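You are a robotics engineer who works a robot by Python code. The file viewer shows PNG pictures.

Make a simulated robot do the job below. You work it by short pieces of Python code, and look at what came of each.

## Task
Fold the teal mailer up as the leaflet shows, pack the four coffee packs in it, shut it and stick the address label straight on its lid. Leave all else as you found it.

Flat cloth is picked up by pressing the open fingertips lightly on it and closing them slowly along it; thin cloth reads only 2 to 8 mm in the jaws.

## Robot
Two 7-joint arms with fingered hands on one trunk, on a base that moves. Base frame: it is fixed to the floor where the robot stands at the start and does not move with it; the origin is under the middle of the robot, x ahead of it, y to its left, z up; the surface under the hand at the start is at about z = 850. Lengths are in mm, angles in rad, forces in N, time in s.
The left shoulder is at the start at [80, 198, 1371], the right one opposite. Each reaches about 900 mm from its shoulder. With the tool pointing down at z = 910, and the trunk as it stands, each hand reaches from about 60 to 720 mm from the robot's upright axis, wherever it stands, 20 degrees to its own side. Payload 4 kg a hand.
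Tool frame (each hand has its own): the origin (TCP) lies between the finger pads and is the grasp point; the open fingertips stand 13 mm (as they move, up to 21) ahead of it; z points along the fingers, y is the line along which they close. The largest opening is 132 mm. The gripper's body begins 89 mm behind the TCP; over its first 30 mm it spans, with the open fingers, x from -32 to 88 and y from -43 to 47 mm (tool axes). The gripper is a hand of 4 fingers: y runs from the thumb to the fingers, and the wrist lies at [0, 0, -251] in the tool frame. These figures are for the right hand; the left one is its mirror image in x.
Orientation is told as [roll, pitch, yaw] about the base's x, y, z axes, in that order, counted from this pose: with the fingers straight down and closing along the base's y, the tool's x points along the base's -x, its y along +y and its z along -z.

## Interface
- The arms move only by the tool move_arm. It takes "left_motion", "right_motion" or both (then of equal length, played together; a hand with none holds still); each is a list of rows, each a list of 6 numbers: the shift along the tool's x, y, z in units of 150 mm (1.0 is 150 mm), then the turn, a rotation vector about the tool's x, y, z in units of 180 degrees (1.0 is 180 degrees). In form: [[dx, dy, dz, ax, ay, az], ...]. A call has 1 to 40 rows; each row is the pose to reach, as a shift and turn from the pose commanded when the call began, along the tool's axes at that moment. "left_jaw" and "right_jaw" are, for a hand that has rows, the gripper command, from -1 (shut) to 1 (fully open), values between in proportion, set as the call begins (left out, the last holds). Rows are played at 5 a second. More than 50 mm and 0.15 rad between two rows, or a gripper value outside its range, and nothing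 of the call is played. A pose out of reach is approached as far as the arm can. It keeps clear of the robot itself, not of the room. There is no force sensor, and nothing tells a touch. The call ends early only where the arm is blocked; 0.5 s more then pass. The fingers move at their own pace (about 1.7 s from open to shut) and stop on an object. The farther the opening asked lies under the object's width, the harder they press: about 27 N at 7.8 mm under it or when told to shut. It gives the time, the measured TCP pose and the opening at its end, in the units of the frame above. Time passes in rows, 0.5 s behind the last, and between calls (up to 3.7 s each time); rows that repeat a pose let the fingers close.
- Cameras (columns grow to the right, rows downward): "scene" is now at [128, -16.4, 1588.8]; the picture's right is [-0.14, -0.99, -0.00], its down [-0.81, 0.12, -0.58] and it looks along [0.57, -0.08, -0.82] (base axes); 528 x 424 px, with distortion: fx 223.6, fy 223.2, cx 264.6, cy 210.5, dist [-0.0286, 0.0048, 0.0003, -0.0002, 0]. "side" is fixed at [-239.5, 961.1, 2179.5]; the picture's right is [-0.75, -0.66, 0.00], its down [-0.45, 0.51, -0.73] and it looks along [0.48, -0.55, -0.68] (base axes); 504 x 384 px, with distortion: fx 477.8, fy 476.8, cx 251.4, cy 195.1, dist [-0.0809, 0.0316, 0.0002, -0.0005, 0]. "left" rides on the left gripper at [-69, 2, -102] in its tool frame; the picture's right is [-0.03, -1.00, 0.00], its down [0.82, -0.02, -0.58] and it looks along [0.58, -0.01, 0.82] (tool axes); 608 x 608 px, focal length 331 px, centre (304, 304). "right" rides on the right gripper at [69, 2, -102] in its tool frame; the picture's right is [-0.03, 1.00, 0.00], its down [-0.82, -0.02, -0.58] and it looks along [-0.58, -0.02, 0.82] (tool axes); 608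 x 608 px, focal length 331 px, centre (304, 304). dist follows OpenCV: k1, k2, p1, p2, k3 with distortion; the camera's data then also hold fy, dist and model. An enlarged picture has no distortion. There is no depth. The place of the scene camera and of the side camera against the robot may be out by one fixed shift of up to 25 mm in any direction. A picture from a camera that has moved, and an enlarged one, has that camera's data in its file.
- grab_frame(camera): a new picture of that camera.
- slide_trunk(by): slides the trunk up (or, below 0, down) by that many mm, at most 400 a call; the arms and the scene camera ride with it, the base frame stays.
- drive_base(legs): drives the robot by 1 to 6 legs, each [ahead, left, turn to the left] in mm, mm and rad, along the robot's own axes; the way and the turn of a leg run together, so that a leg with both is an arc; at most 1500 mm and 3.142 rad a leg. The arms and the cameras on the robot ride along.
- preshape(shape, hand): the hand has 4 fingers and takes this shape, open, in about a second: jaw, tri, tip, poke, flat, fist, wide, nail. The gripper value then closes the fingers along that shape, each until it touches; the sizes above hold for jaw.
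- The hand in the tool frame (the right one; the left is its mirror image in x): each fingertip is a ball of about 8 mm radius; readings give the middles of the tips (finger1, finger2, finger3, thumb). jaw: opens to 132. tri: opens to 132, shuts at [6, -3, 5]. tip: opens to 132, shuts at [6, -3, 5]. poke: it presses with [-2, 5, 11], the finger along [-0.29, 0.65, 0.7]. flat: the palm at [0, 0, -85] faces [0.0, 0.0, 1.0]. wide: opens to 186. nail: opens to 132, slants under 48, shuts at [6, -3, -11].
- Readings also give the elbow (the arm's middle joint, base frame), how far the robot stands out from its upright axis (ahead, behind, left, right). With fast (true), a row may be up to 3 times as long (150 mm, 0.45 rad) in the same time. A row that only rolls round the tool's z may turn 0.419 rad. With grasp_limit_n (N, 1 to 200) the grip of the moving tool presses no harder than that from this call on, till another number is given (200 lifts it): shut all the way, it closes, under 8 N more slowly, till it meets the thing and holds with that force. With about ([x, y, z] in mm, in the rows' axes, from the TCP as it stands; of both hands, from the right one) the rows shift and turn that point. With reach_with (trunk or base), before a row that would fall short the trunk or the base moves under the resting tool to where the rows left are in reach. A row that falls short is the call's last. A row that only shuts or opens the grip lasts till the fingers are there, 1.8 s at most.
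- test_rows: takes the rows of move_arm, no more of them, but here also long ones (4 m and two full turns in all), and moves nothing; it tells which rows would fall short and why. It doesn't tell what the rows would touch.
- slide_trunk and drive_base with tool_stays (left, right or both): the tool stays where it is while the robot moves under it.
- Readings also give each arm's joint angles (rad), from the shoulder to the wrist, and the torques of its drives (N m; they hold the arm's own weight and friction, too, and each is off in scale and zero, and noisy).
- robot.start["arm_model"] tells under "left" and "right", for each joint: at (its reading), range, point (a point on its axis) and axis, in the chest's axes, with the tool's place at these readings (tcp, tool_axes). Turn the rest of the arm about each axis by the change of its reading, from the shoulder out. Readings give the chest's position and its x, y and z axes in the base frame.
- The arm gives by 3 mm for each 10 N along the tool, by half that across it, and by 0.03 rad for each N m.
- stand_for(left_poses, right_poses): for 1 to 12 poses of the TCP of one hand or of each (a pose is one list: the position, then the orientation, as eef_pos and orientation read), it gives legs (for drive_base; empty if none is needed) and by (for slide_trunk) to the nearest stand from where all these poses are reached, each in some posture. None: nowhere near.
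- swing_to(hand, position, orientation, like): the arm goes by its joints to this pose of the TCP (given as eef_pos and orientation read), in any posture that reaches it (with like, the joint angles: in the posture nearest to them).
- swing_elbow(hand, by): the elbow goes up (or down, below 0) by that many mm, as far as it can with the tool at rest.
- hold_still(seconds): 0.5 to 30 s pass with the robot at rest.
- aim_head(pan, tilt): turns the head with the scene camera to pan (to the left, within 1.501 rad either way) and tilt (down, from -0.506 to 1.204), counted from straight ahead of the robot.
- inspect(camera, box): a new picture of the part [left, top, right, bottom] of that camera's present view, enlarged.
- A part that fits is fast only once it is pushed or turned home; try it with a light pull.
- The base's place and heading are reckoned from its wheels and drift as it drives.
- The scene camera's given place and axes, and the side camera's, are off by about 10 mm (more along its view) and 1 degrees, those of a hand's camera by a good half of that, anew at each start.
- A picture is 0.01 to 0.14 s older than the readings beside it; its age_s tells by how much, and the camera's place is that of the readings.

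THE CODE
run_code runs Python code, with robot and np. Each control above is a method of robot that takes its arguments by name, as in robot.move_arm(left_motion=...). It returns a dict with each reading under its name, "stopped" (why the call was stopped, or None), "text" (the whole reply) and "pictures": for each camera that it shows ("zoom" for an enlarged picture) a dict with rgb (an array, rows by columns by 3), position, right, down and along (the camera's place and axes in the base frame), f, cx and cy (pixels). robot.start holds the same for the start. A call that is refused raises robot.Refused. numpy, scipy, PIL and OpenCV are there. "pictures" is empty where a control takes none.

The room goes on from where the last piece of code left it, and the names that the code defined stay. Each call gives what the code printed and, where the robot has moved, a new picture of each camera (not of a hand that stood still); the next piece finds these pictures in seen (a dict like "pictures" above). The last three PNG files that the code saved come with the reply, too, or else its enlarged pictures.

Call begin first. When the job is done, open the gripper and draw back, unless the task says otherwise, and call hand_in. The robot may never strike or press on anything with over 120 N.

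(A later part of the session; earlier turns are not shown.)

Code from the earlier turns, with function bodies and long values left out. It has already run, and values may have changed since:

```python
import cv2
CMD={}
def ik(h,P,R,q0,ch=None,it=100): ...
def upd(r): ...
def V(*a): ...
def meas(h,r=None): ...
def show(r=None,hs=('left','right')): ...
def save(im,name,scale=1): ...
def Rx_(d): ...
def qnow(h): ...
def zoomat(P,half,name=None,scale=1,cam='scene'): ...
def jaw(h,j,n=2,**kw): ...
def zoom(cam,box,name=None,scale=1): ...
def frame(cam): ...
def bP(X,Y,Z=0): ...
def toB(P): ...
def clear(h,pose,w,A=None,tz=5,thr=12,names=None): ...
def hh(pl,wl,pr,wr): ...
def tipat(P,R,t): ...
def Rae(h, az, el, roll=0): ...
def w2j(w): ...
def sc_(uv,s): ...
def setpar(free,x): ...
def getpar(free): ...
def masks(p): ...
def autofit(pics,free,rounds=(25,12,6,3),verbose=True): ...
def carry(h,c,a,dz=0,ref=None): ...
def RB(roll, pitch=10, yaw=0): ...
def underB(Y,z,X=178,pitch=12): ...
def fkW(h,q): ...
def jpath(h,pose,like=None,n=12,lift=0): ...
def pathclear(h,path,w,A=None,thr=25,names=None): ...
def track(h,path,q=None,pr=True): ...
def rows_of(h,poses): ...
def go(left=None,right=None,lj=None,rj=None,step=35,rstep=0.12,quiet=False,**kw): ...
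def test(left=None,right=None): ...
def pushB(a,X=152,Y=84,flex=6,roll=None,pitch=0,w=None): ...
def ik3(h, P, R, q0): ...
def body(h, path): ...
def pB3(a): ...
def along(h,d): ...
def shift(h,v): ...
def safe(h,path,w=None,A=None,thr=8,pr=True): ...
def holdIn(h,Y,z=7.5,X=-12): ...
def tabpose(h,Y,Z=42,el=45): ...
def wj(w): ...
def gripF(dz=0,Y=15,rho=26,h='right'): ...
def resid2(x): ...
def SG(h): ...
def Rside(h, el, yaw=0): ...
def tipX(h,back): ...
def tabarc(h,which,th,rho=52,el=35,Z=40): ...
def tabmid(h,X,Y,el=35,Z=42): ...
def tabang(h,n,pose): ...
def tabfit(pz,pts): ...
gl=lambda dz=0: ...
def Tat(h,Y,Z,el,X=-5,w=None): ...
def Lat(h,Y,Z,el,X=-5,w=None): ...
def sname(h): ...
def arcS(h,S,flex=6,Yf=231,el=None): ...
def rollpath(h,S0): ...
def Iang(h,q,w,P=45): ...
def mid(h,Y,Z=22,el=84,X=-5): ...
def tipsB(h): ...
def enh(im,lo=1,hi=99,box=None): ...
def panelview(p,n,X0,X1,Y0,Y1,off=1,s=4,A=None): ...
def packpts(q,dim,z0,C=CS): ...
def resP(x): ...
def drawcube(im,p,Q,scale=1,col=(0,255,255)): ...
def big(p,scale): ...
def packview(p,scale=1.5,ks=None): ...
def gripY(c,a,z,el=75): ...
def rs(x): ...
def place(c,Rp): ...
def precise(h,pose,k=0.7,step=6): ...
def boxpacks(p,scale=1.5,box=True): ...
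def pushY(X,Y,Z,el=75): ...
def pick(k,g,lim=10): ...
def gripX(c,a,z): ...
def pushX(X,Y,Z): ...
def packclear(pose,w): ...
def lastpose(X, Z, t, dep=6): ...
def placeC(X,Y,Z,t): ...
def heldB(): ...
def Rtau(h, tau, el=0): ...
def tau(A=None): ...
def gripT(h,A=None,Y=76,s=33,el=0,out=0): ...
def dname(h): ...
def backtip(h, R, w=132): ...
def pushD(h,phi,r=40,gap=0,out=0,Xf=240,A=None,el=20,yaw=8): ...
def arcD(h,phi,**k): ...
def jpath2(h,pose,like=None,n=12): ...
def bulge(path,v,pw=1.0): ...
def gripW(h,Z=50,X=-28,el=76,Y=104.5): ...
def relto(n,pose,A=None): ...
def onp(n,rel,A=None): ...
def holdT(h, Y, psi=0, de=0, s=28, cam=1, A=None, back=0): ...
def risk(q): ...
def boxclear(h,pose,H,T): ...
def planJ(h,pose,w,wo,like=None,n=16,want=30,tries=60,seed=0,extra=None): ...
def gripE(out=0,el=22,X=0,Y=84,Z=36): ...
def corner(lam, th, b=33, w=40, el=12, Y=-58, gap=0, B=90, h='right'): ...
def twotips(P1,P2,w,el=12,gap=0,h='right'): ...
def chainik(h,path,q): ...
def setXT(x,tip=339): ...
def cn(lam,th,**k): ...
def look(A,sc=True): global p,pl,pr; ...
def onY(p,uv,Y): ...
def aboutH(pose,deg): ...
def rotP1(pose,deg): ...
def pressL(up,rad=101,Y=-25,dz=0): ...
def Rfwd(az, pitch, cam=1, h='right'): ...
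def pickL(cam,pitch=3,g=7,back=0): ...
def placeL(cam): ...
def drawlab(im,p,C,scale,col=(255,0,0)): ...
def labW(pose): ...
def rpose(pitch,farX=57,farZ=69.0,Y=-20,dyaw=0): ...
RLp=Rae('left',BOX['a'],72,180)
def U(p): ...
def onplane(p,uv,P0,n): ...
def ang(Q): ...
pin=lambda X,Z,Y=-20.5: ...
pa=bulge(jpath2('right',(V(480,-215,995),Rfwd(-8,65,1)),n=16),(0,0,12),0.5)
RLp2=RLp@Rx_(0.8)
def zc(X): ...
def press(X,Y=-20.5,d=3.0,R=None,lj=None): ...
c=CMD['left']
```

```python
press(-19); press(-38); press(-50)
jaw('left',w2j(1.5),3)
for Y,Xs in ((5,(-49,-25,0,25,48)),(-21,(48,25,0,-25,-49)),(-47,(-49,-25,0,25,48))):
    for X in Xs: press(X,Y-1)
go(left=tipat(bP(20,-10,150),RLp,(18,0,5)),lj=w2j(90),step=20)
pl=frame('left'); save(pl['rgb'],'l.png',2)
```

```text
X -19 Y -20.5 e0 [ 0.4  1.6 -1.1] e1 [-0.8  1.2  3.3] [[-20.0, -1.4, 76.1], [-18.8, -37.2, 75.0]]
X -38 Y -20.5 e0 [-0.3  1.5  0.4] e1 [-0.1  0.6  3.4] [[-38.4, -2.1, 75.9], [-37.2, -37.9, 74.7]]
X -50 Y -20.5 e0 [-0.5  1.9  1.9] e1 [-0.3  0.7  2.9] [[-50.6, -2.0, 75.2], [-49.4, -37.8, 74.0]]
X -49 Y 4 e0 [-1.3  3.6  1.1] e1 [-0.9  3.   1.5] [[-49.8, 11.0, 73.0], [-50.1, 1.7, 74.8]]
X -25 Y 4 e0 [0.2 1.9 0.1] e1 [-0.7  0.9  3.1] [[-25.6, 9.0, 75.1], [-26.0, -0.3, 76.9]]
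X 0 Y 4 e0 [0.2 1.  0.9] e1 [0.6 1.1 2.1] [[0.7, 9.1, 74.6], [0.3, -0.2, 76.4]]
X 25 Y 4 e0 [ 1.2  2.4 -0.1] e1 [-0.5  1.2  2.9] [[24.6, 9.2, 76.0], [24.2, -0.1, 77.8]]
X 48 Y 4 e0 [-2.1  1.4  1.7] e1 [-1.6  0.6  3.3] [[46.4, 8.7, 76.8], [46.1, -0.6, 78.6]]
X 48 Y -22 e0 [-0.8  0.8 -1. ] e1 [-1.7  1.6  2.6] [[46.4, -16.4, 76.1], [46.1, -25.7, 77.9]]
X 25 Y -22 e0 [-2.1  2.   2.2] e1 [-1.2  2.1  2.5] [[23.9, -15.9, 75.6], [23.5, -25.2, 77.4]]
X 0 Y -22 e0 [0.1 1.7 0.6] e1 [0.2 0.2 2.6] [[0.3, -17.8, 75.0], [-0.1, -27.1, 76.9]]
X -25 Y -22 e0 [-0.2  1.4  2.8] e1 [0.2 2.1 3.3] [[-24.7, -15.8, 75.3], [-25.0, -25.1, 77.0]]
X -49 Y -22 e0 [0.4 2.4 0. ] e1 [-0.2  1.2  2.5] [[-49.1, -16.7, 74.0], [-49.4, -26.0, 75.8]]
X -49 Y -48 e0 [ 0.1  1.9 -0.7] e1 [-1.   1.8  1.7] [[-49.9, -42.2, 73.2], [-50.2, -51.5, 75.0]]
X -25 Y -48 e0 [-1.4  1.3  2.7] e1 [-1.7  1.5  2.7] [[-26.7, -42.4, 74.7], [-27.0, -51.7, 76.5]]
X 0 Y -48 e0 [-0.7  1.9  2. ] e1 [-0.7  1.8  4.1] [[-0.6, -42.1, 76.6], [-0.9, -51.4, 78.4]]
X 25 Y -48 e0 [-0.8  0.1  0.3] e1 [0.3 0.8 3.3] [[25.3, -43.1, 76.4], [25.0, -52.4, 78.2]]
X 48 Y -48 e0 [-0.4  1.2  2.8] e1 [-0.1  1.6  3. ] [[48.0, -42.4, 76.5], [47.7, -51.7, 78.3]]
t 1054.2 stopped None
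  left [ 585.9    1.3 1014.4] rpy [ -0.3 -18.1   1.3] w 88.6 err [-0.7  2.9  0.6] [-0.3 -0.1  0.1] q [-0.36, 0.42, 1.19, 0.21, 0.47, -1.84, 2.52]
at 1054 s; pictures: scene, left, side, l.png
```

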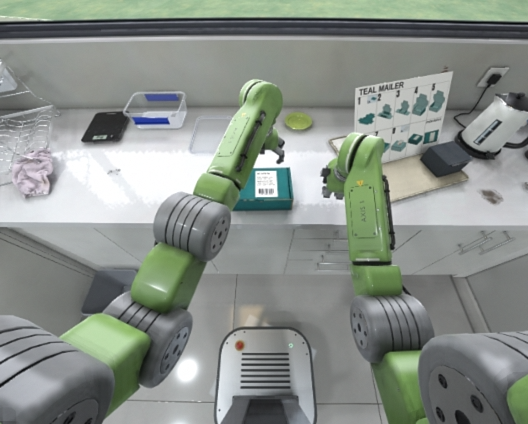

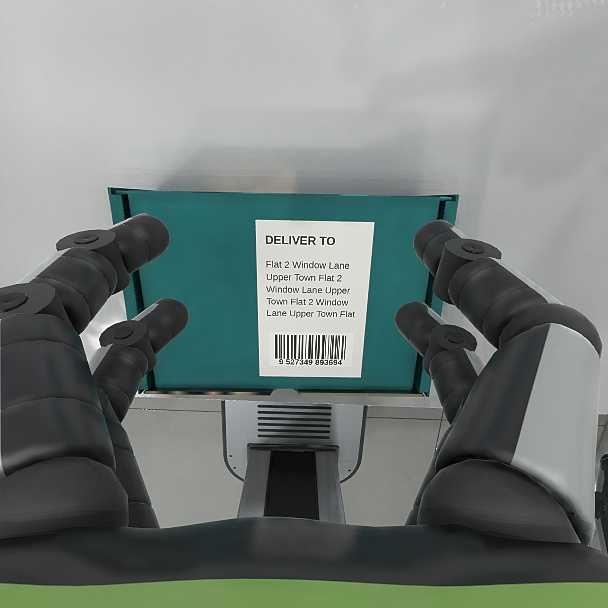

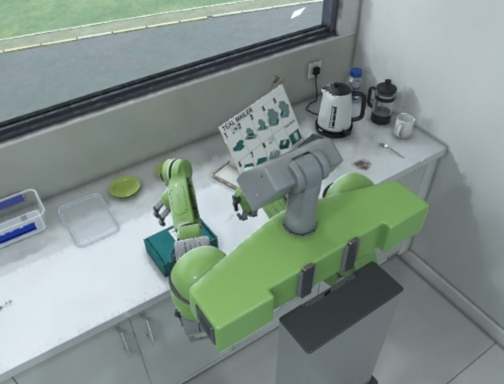

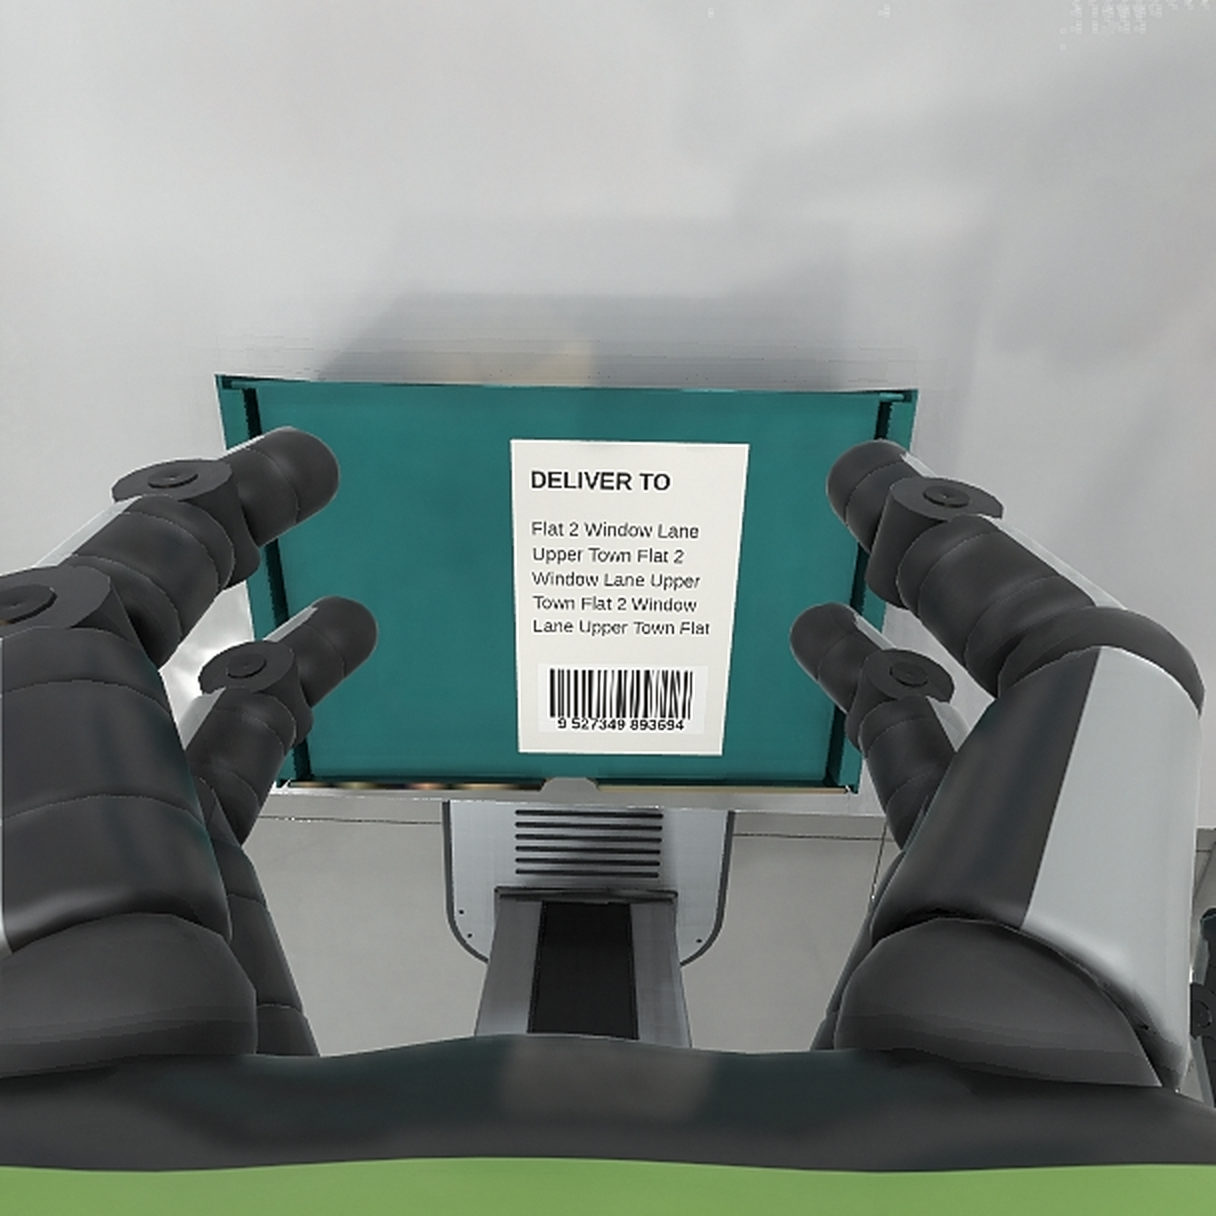

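```python
view=CMD['left']
zv0=zoom('left',[230,180,410,410],'v0.png',1)
go(left=tipat(bP(38,-21.5,110),RLp,(18,0,5)),lj=w2j(20),step=15,quiet=True); jaw('left',w2j(20),2)
for X in (38,0,-38): press(X,-21.5,d=5.3)
f=lambda Y,Z: tipat(bP(0,Y,Z),RLp,(18,0,5))
go(left=f(-21.5,zc(0)+9),step=15,quiet=True)
go(left=[f(-21.5,zc(0)+1),f(-21.5,zc(0)-1.8),f(-21.5,zc(0)-1.8)],step=3,quiet=True); show(hs=['left'])
za=zoom('left',[160,160,460,460],'za.png',1)
go(left=[f(-17,zc(0)-1.8)]*2,step=1,quiet=True); show(hs=['left'])
zb=zoom('left',[160,160,460,460],'zb.png',1)
go(left=f(-17,zc(0)+12),step=4,quiet=True)
go(left=view,lj=w2j(90),step=20,quiet=True); jaw('left',w2j(90),2)
zv1=zoom('left',[230,180,410,410],'v1.png',1)
save(np.hstack([za['rgb'],zb['rgb']]),'c.png'); save(np.hstack([zv0['rgb'],zv1['rgb']]),'c2.png')
pl2=frame('left'); save(pl2['rgb'],'l.png',2)
```

```text
X 38 Y -21.5 e0 [-1.1  2.   2.1] e1 [-1.1  2.1  5.7] [[37.0, -0.9, 76.5], [36.8, -37.2, 77.3]]
X 0 Y -21.5 e0 [0.6 1.5 3.1] e1 [-0.4  1.7  5.6] [[-0.3, -1.4, 75.6], [-0.1, -38.3, 76.1]]
X -38 Y -21.5 e0 [-0.6  1.7 -0.4] e1 [0.3 1.4 5. ] [[-38.3, -1.7, 74.3], [-37.6, -38.3, 75.1]]
t 1069.3 stopped None
  left [566.  -12.7 939.5] rpy [ -0.2 -18.    1.2] w 20.0 err [-0.7  0.8  1.3] [-0.2  0.   0.1] q [-0.39, 0.29, 1.15, 0.24, 0.38, -1.67, 2.5]
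t 1070.7 stopped None
  left [565.3  -8.  940.3] rpy [ -0.3 -18.    1.3] w 20.7 err [-1.4  0.9  2.1] [-0.3 -0.1  0.1] q [-0.39, 0.28, 1.17, 0.25, 0.39, -1.67, 2.49]
at 1074 s; pictures: scene, side, c.png, c2.png, l.png
```

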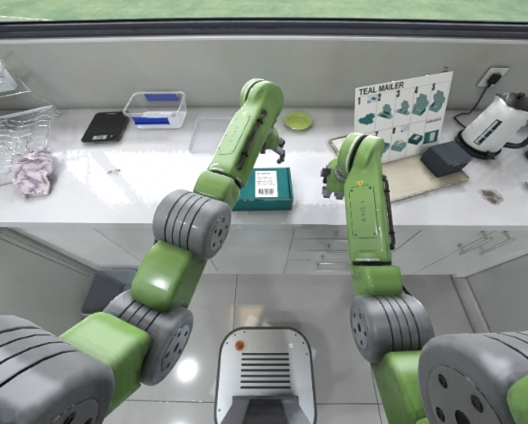

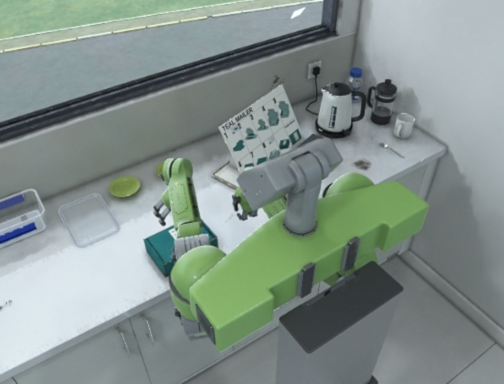

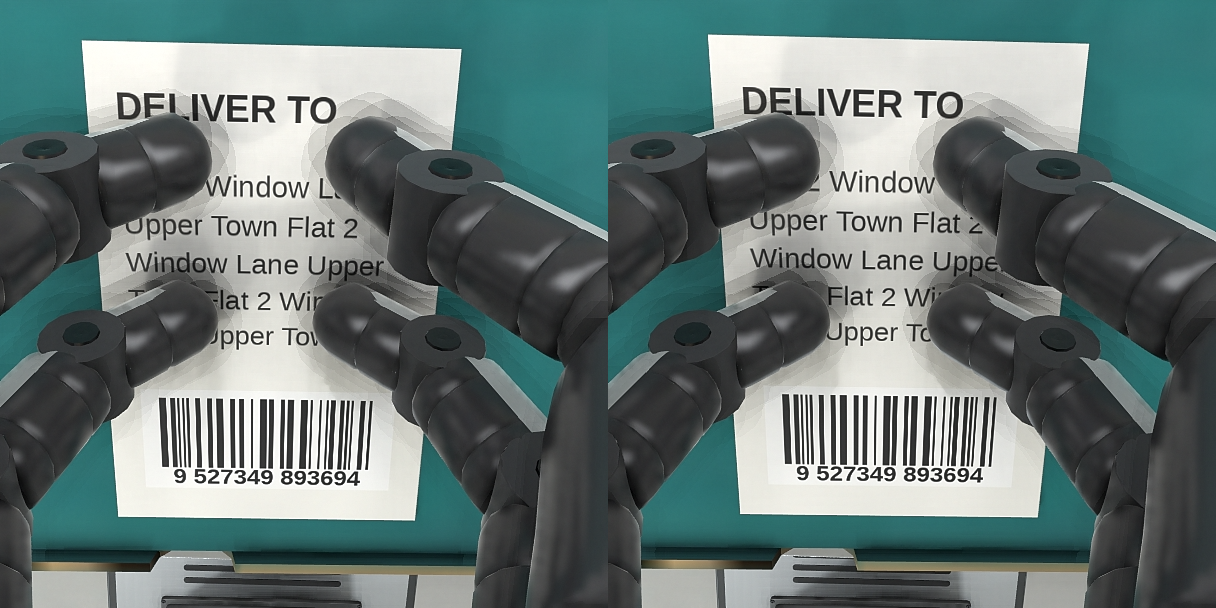

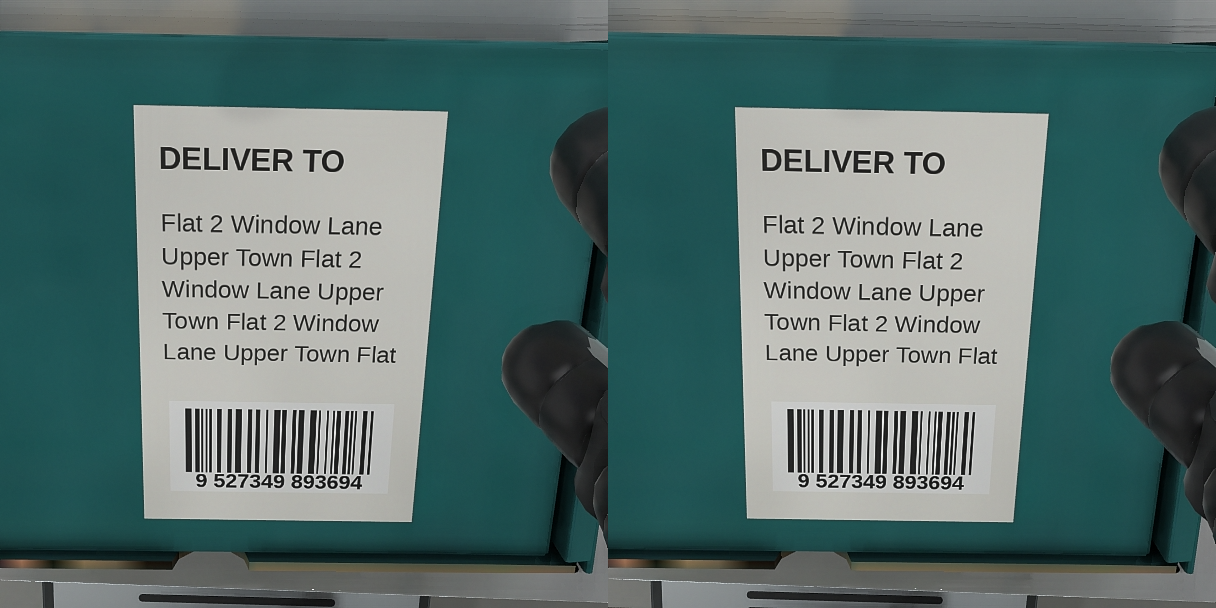

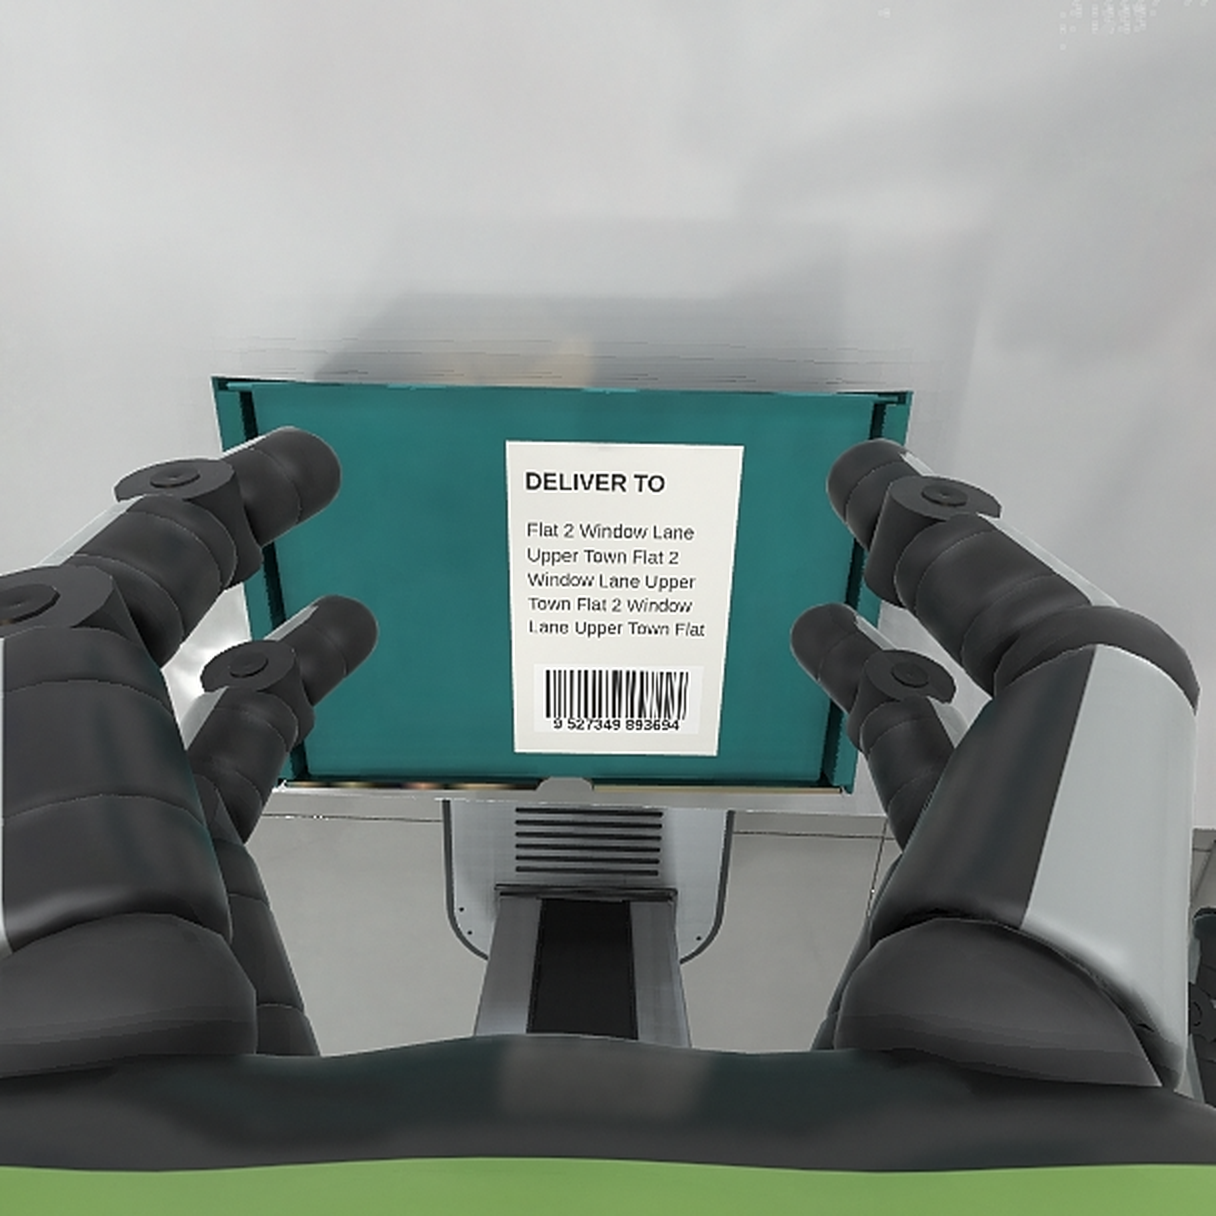

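```python
pk=(V(470,240,1010),Rae('left',10,70,180))
pa=jpath2('left',pk,n=12)
safe('left',pa,90,thr=60)
go(left=pa,step=25)
jaw('left',1,3)
print(clear('right',CMD['right'],132,thr=60))
jaw('right',1,3)
show()
ps=frame('scene'); save(ps['rgb'],'s.png',2)
zs=zoomat(bP(0,0,50),38,'z0.png',2)
```

```text
left body (-0.22, [0.09, -0.37, 1.47, 1.0, 0.73, -2.18, 2.41]) clear {'lid': (58.2, 4), 'DL': (58.7, 4), 'PL': (56.8, 4), 'IL': (56.8, 4), 'SL': (57.1, 4)}
t 1077.2 stopped None
  left [ 471.7  243.9 1010.7] rpy [ -0.1 -20.    9.8] w 88.6 err [1.7 3.9 0.7] [-0.1 -0.  -0.2] q [0.1, -0.46, 1.68, 0.78, 0.66, -2.04, 2.32]
{}
t 1080.8 stopped None
  left [ 472.   243.7 1010.7] rpy [ -0.1 -19.9   9.8] w 130.9 err [2.  3.7 0.7] [-0.1  0.1 -0.2] q [0.1, -0.46, 1.68, 0.78, 0.66, -2.04, 2.32]
  right [ 480.4 -211.4  993.9] rpy [-25.3   0.   81.9] w 131.5 err [ 0.4  3.6 -1.1] [-0.  -0.3 -0.1] q [-0.02, -0.56, 1.66, 0.86, 2.49, 1.85, -0.44]
at 1081 s; pictures: scene, right, left, side, s.png, z0.png
```

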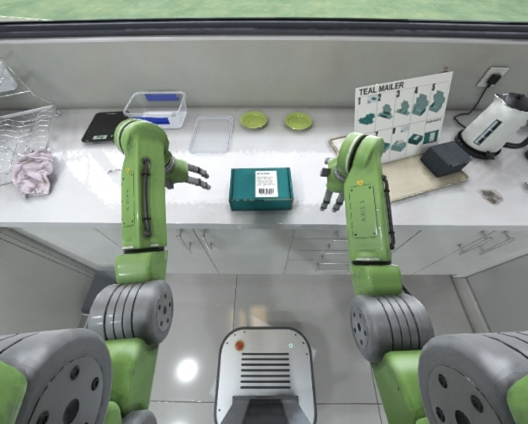

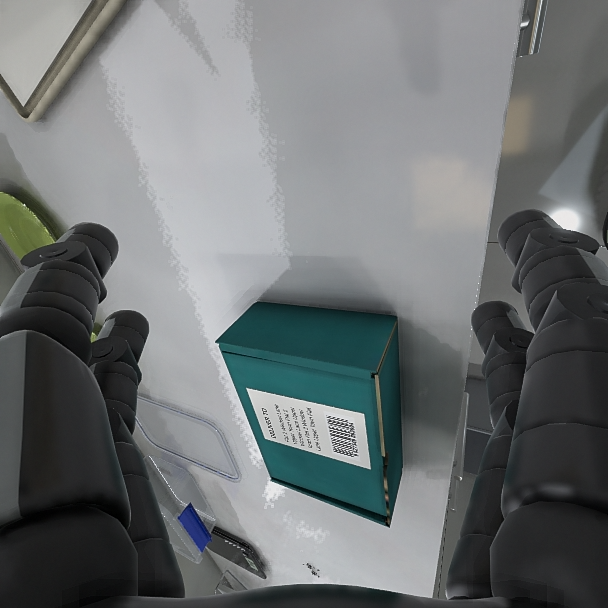

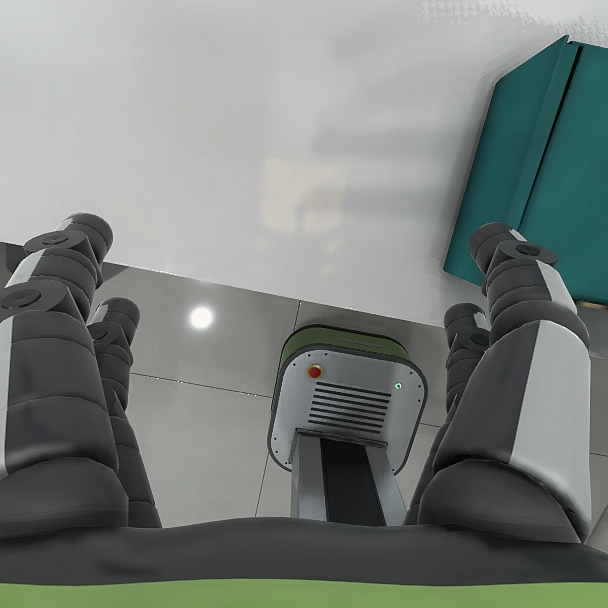

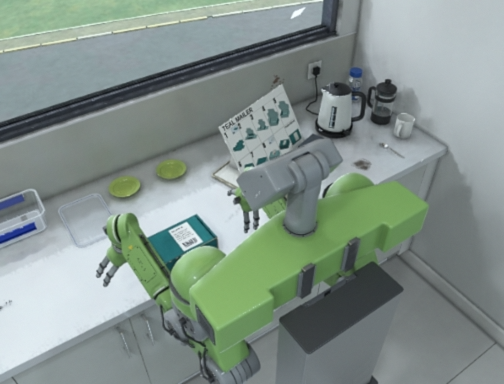

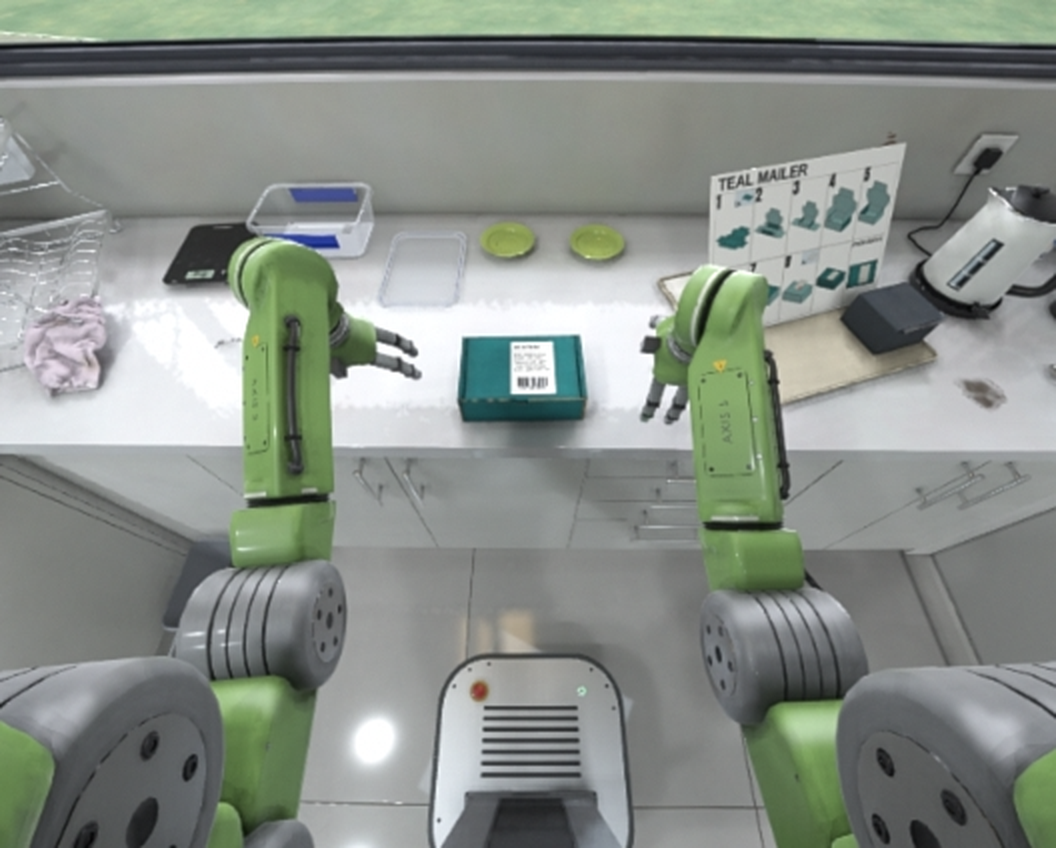

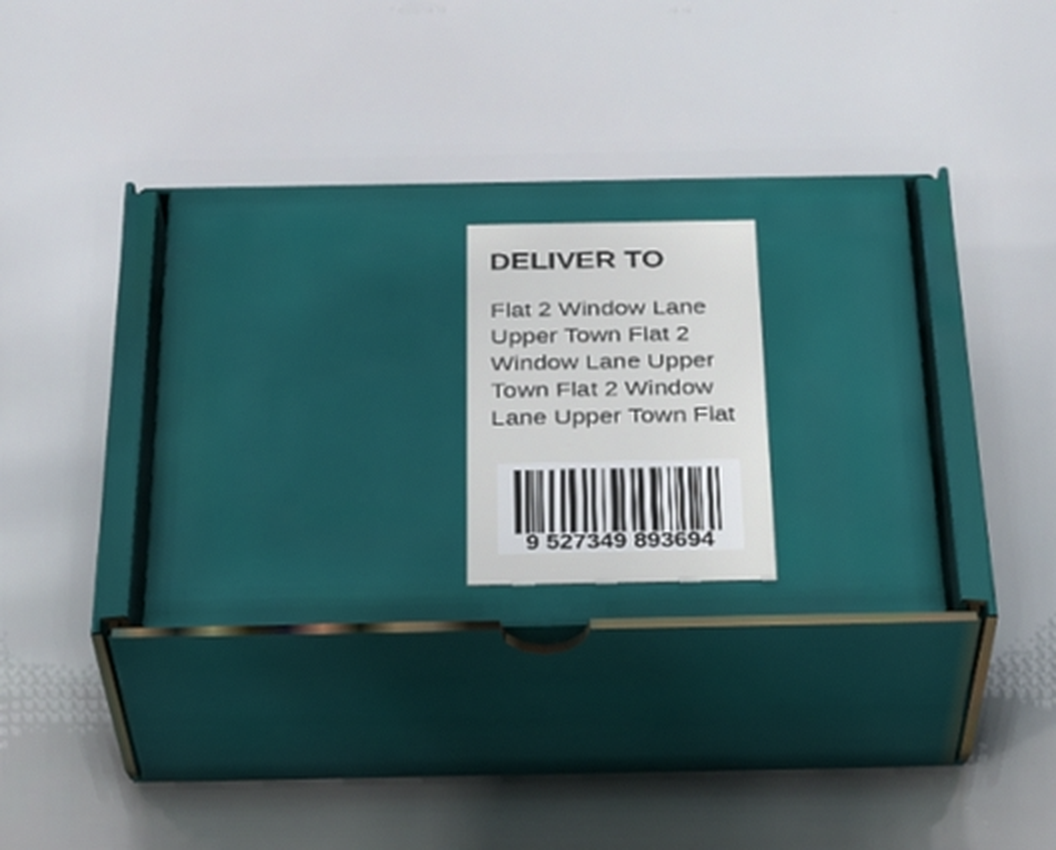

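```python
upd(robot.hold_still(seconds=8))
zs2=zoomat(bP(0,0,50),38,'z0.png',2)
print('diff',np.abs(zs2['rgb'].astype(float)-zs['rgb']).mean())
Hm=cv2.getPerspectiveTransform(np.float32([[91,632],[998,616],[948,168],[126,184]]),np.float32([[-72,108.5],[-72,-108.5],[72,-108.5],[72,108.5]]))
Q=cv2.perspectiveTransform(np.float32([[[467,585],[777,579],[754,219],[466,225]]]),Hm)[0]; print(Q.round(1),Q.mean(0).round(1),[ang(Q[[i,(i+1)%4]]) for i in range(4)])
pd=frame('side'); s0=robot.start['pictures']
save(np.hstack([s0['side']['rgb'],pd['rgb']]),'c.png',2)
save(s0['scene']['rgb'],'s0.png',2)
```

```text
diff 0.8354857397504456
[[-60.1  18.3]
 [-60.  -56.4]
 [ 55.5 -56.6]
 [ 55.3  18.6]] [ -2.3 -19. ] [0.11, -0.09, 0.12, 0.11]
at 1089 s; pictures: scene, side, z0.png, s0.png
```

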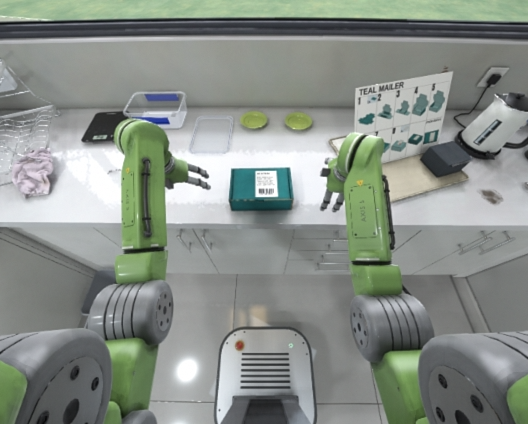

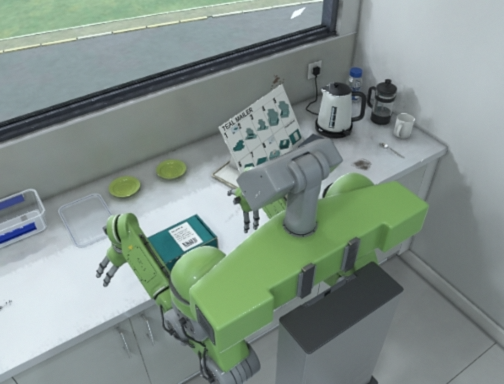

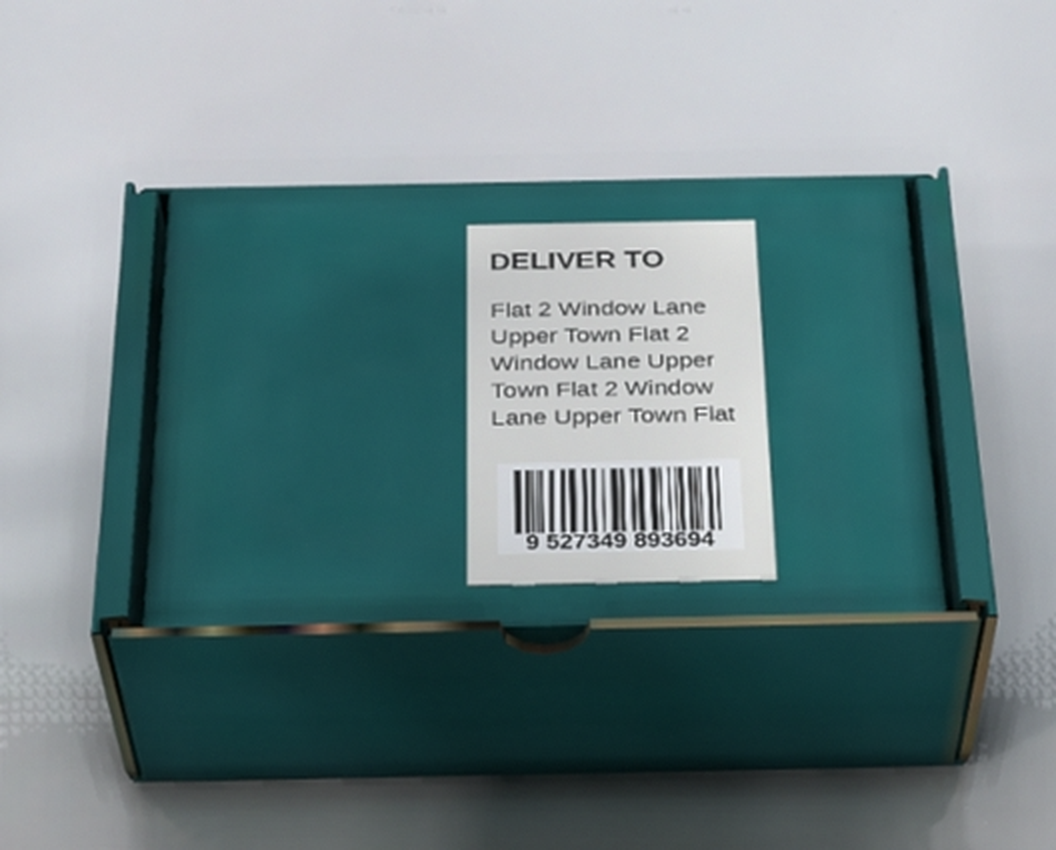

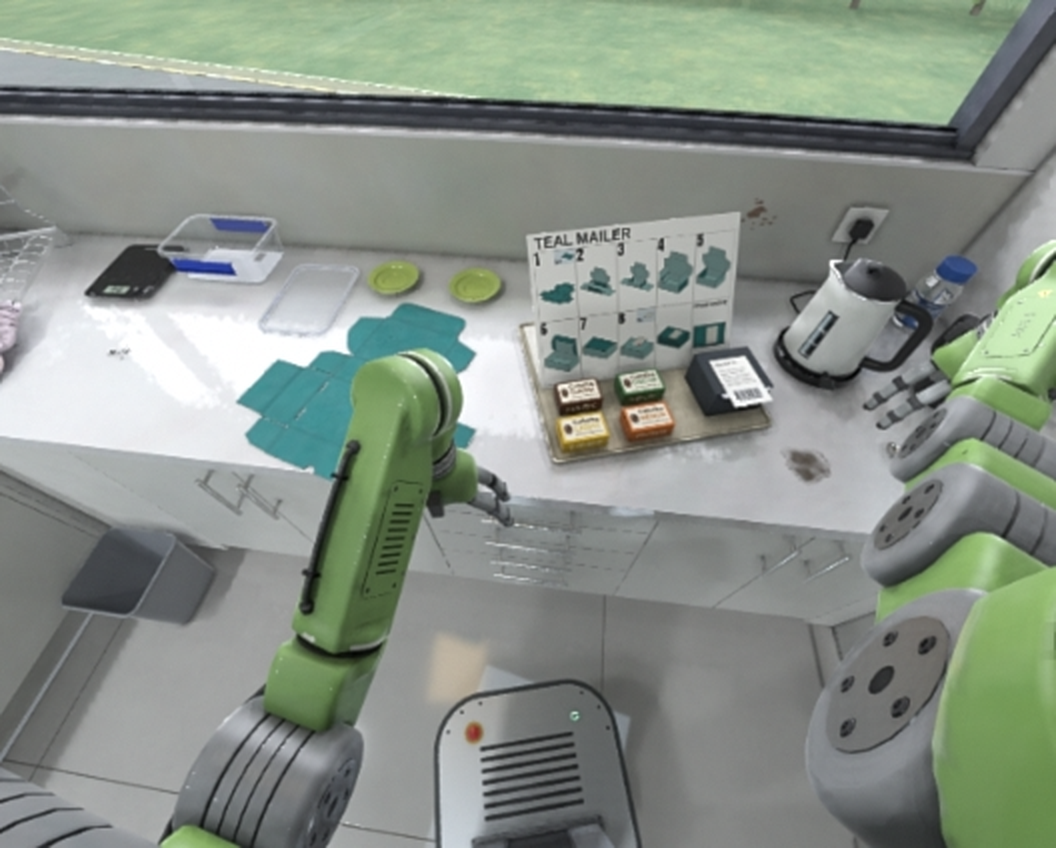

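View /tmp/c.png

```text
The path /tmp/c.png does not exist. Please provide a valid path.
```

```python
save(np.hstack([s0['side']['rgb'],pd['rgb']]),'cmp.png',2)
```

```text
at 1089 s; pictures: none, as the robot has not moved
```

```python
save(np.vstack([s0['side']['rgb'][:330],pd['rgb'][:330]]),'cmp2.png',2)
```

```text
at 1089 s; pictures: cmp2.png
```

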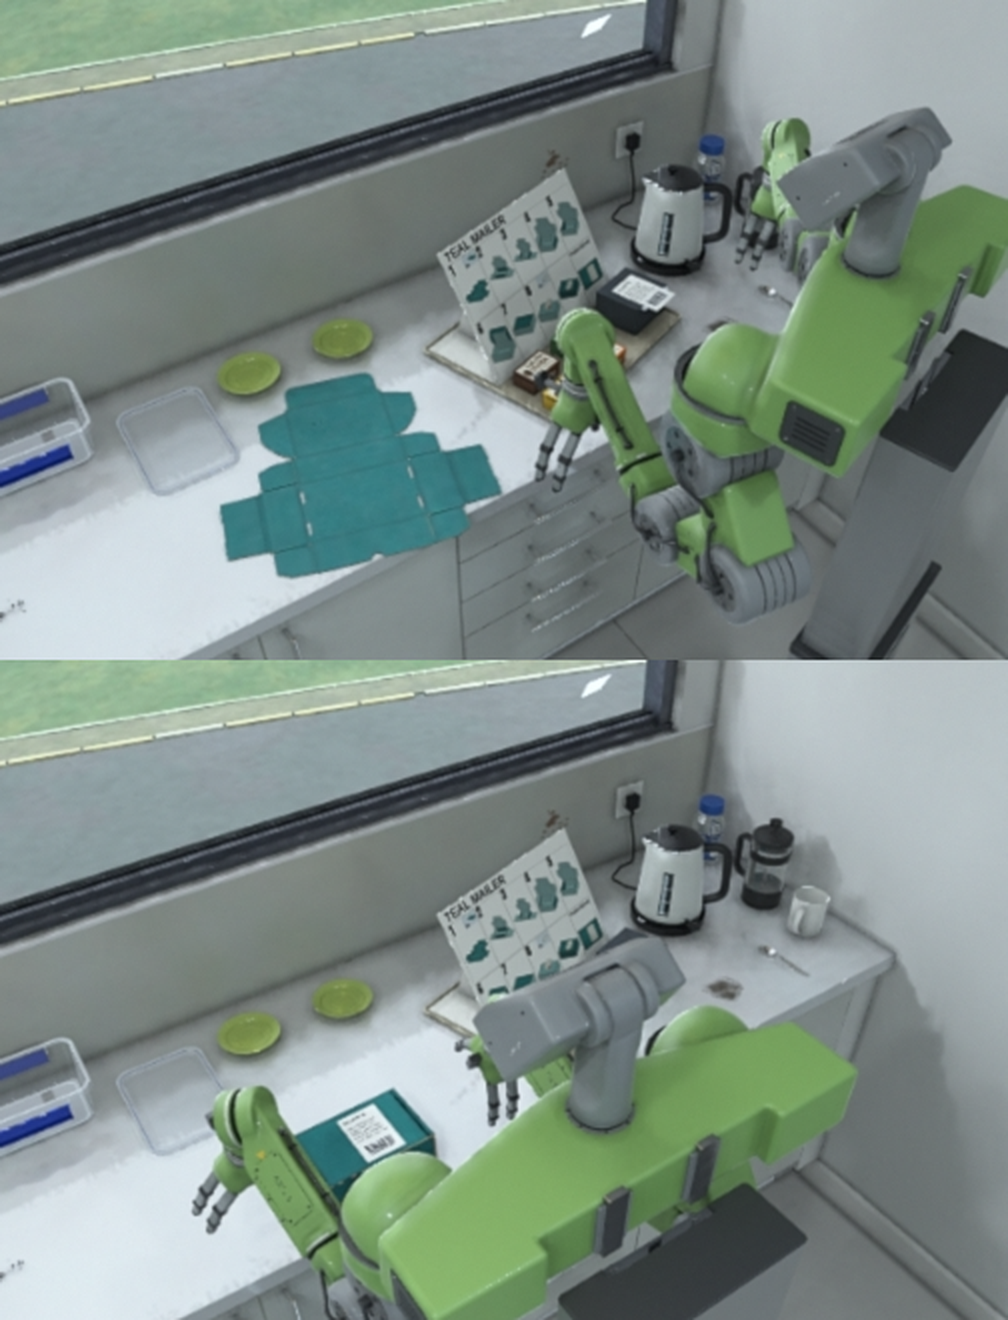

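Request:
hand_in()

```text
Handed in.
```

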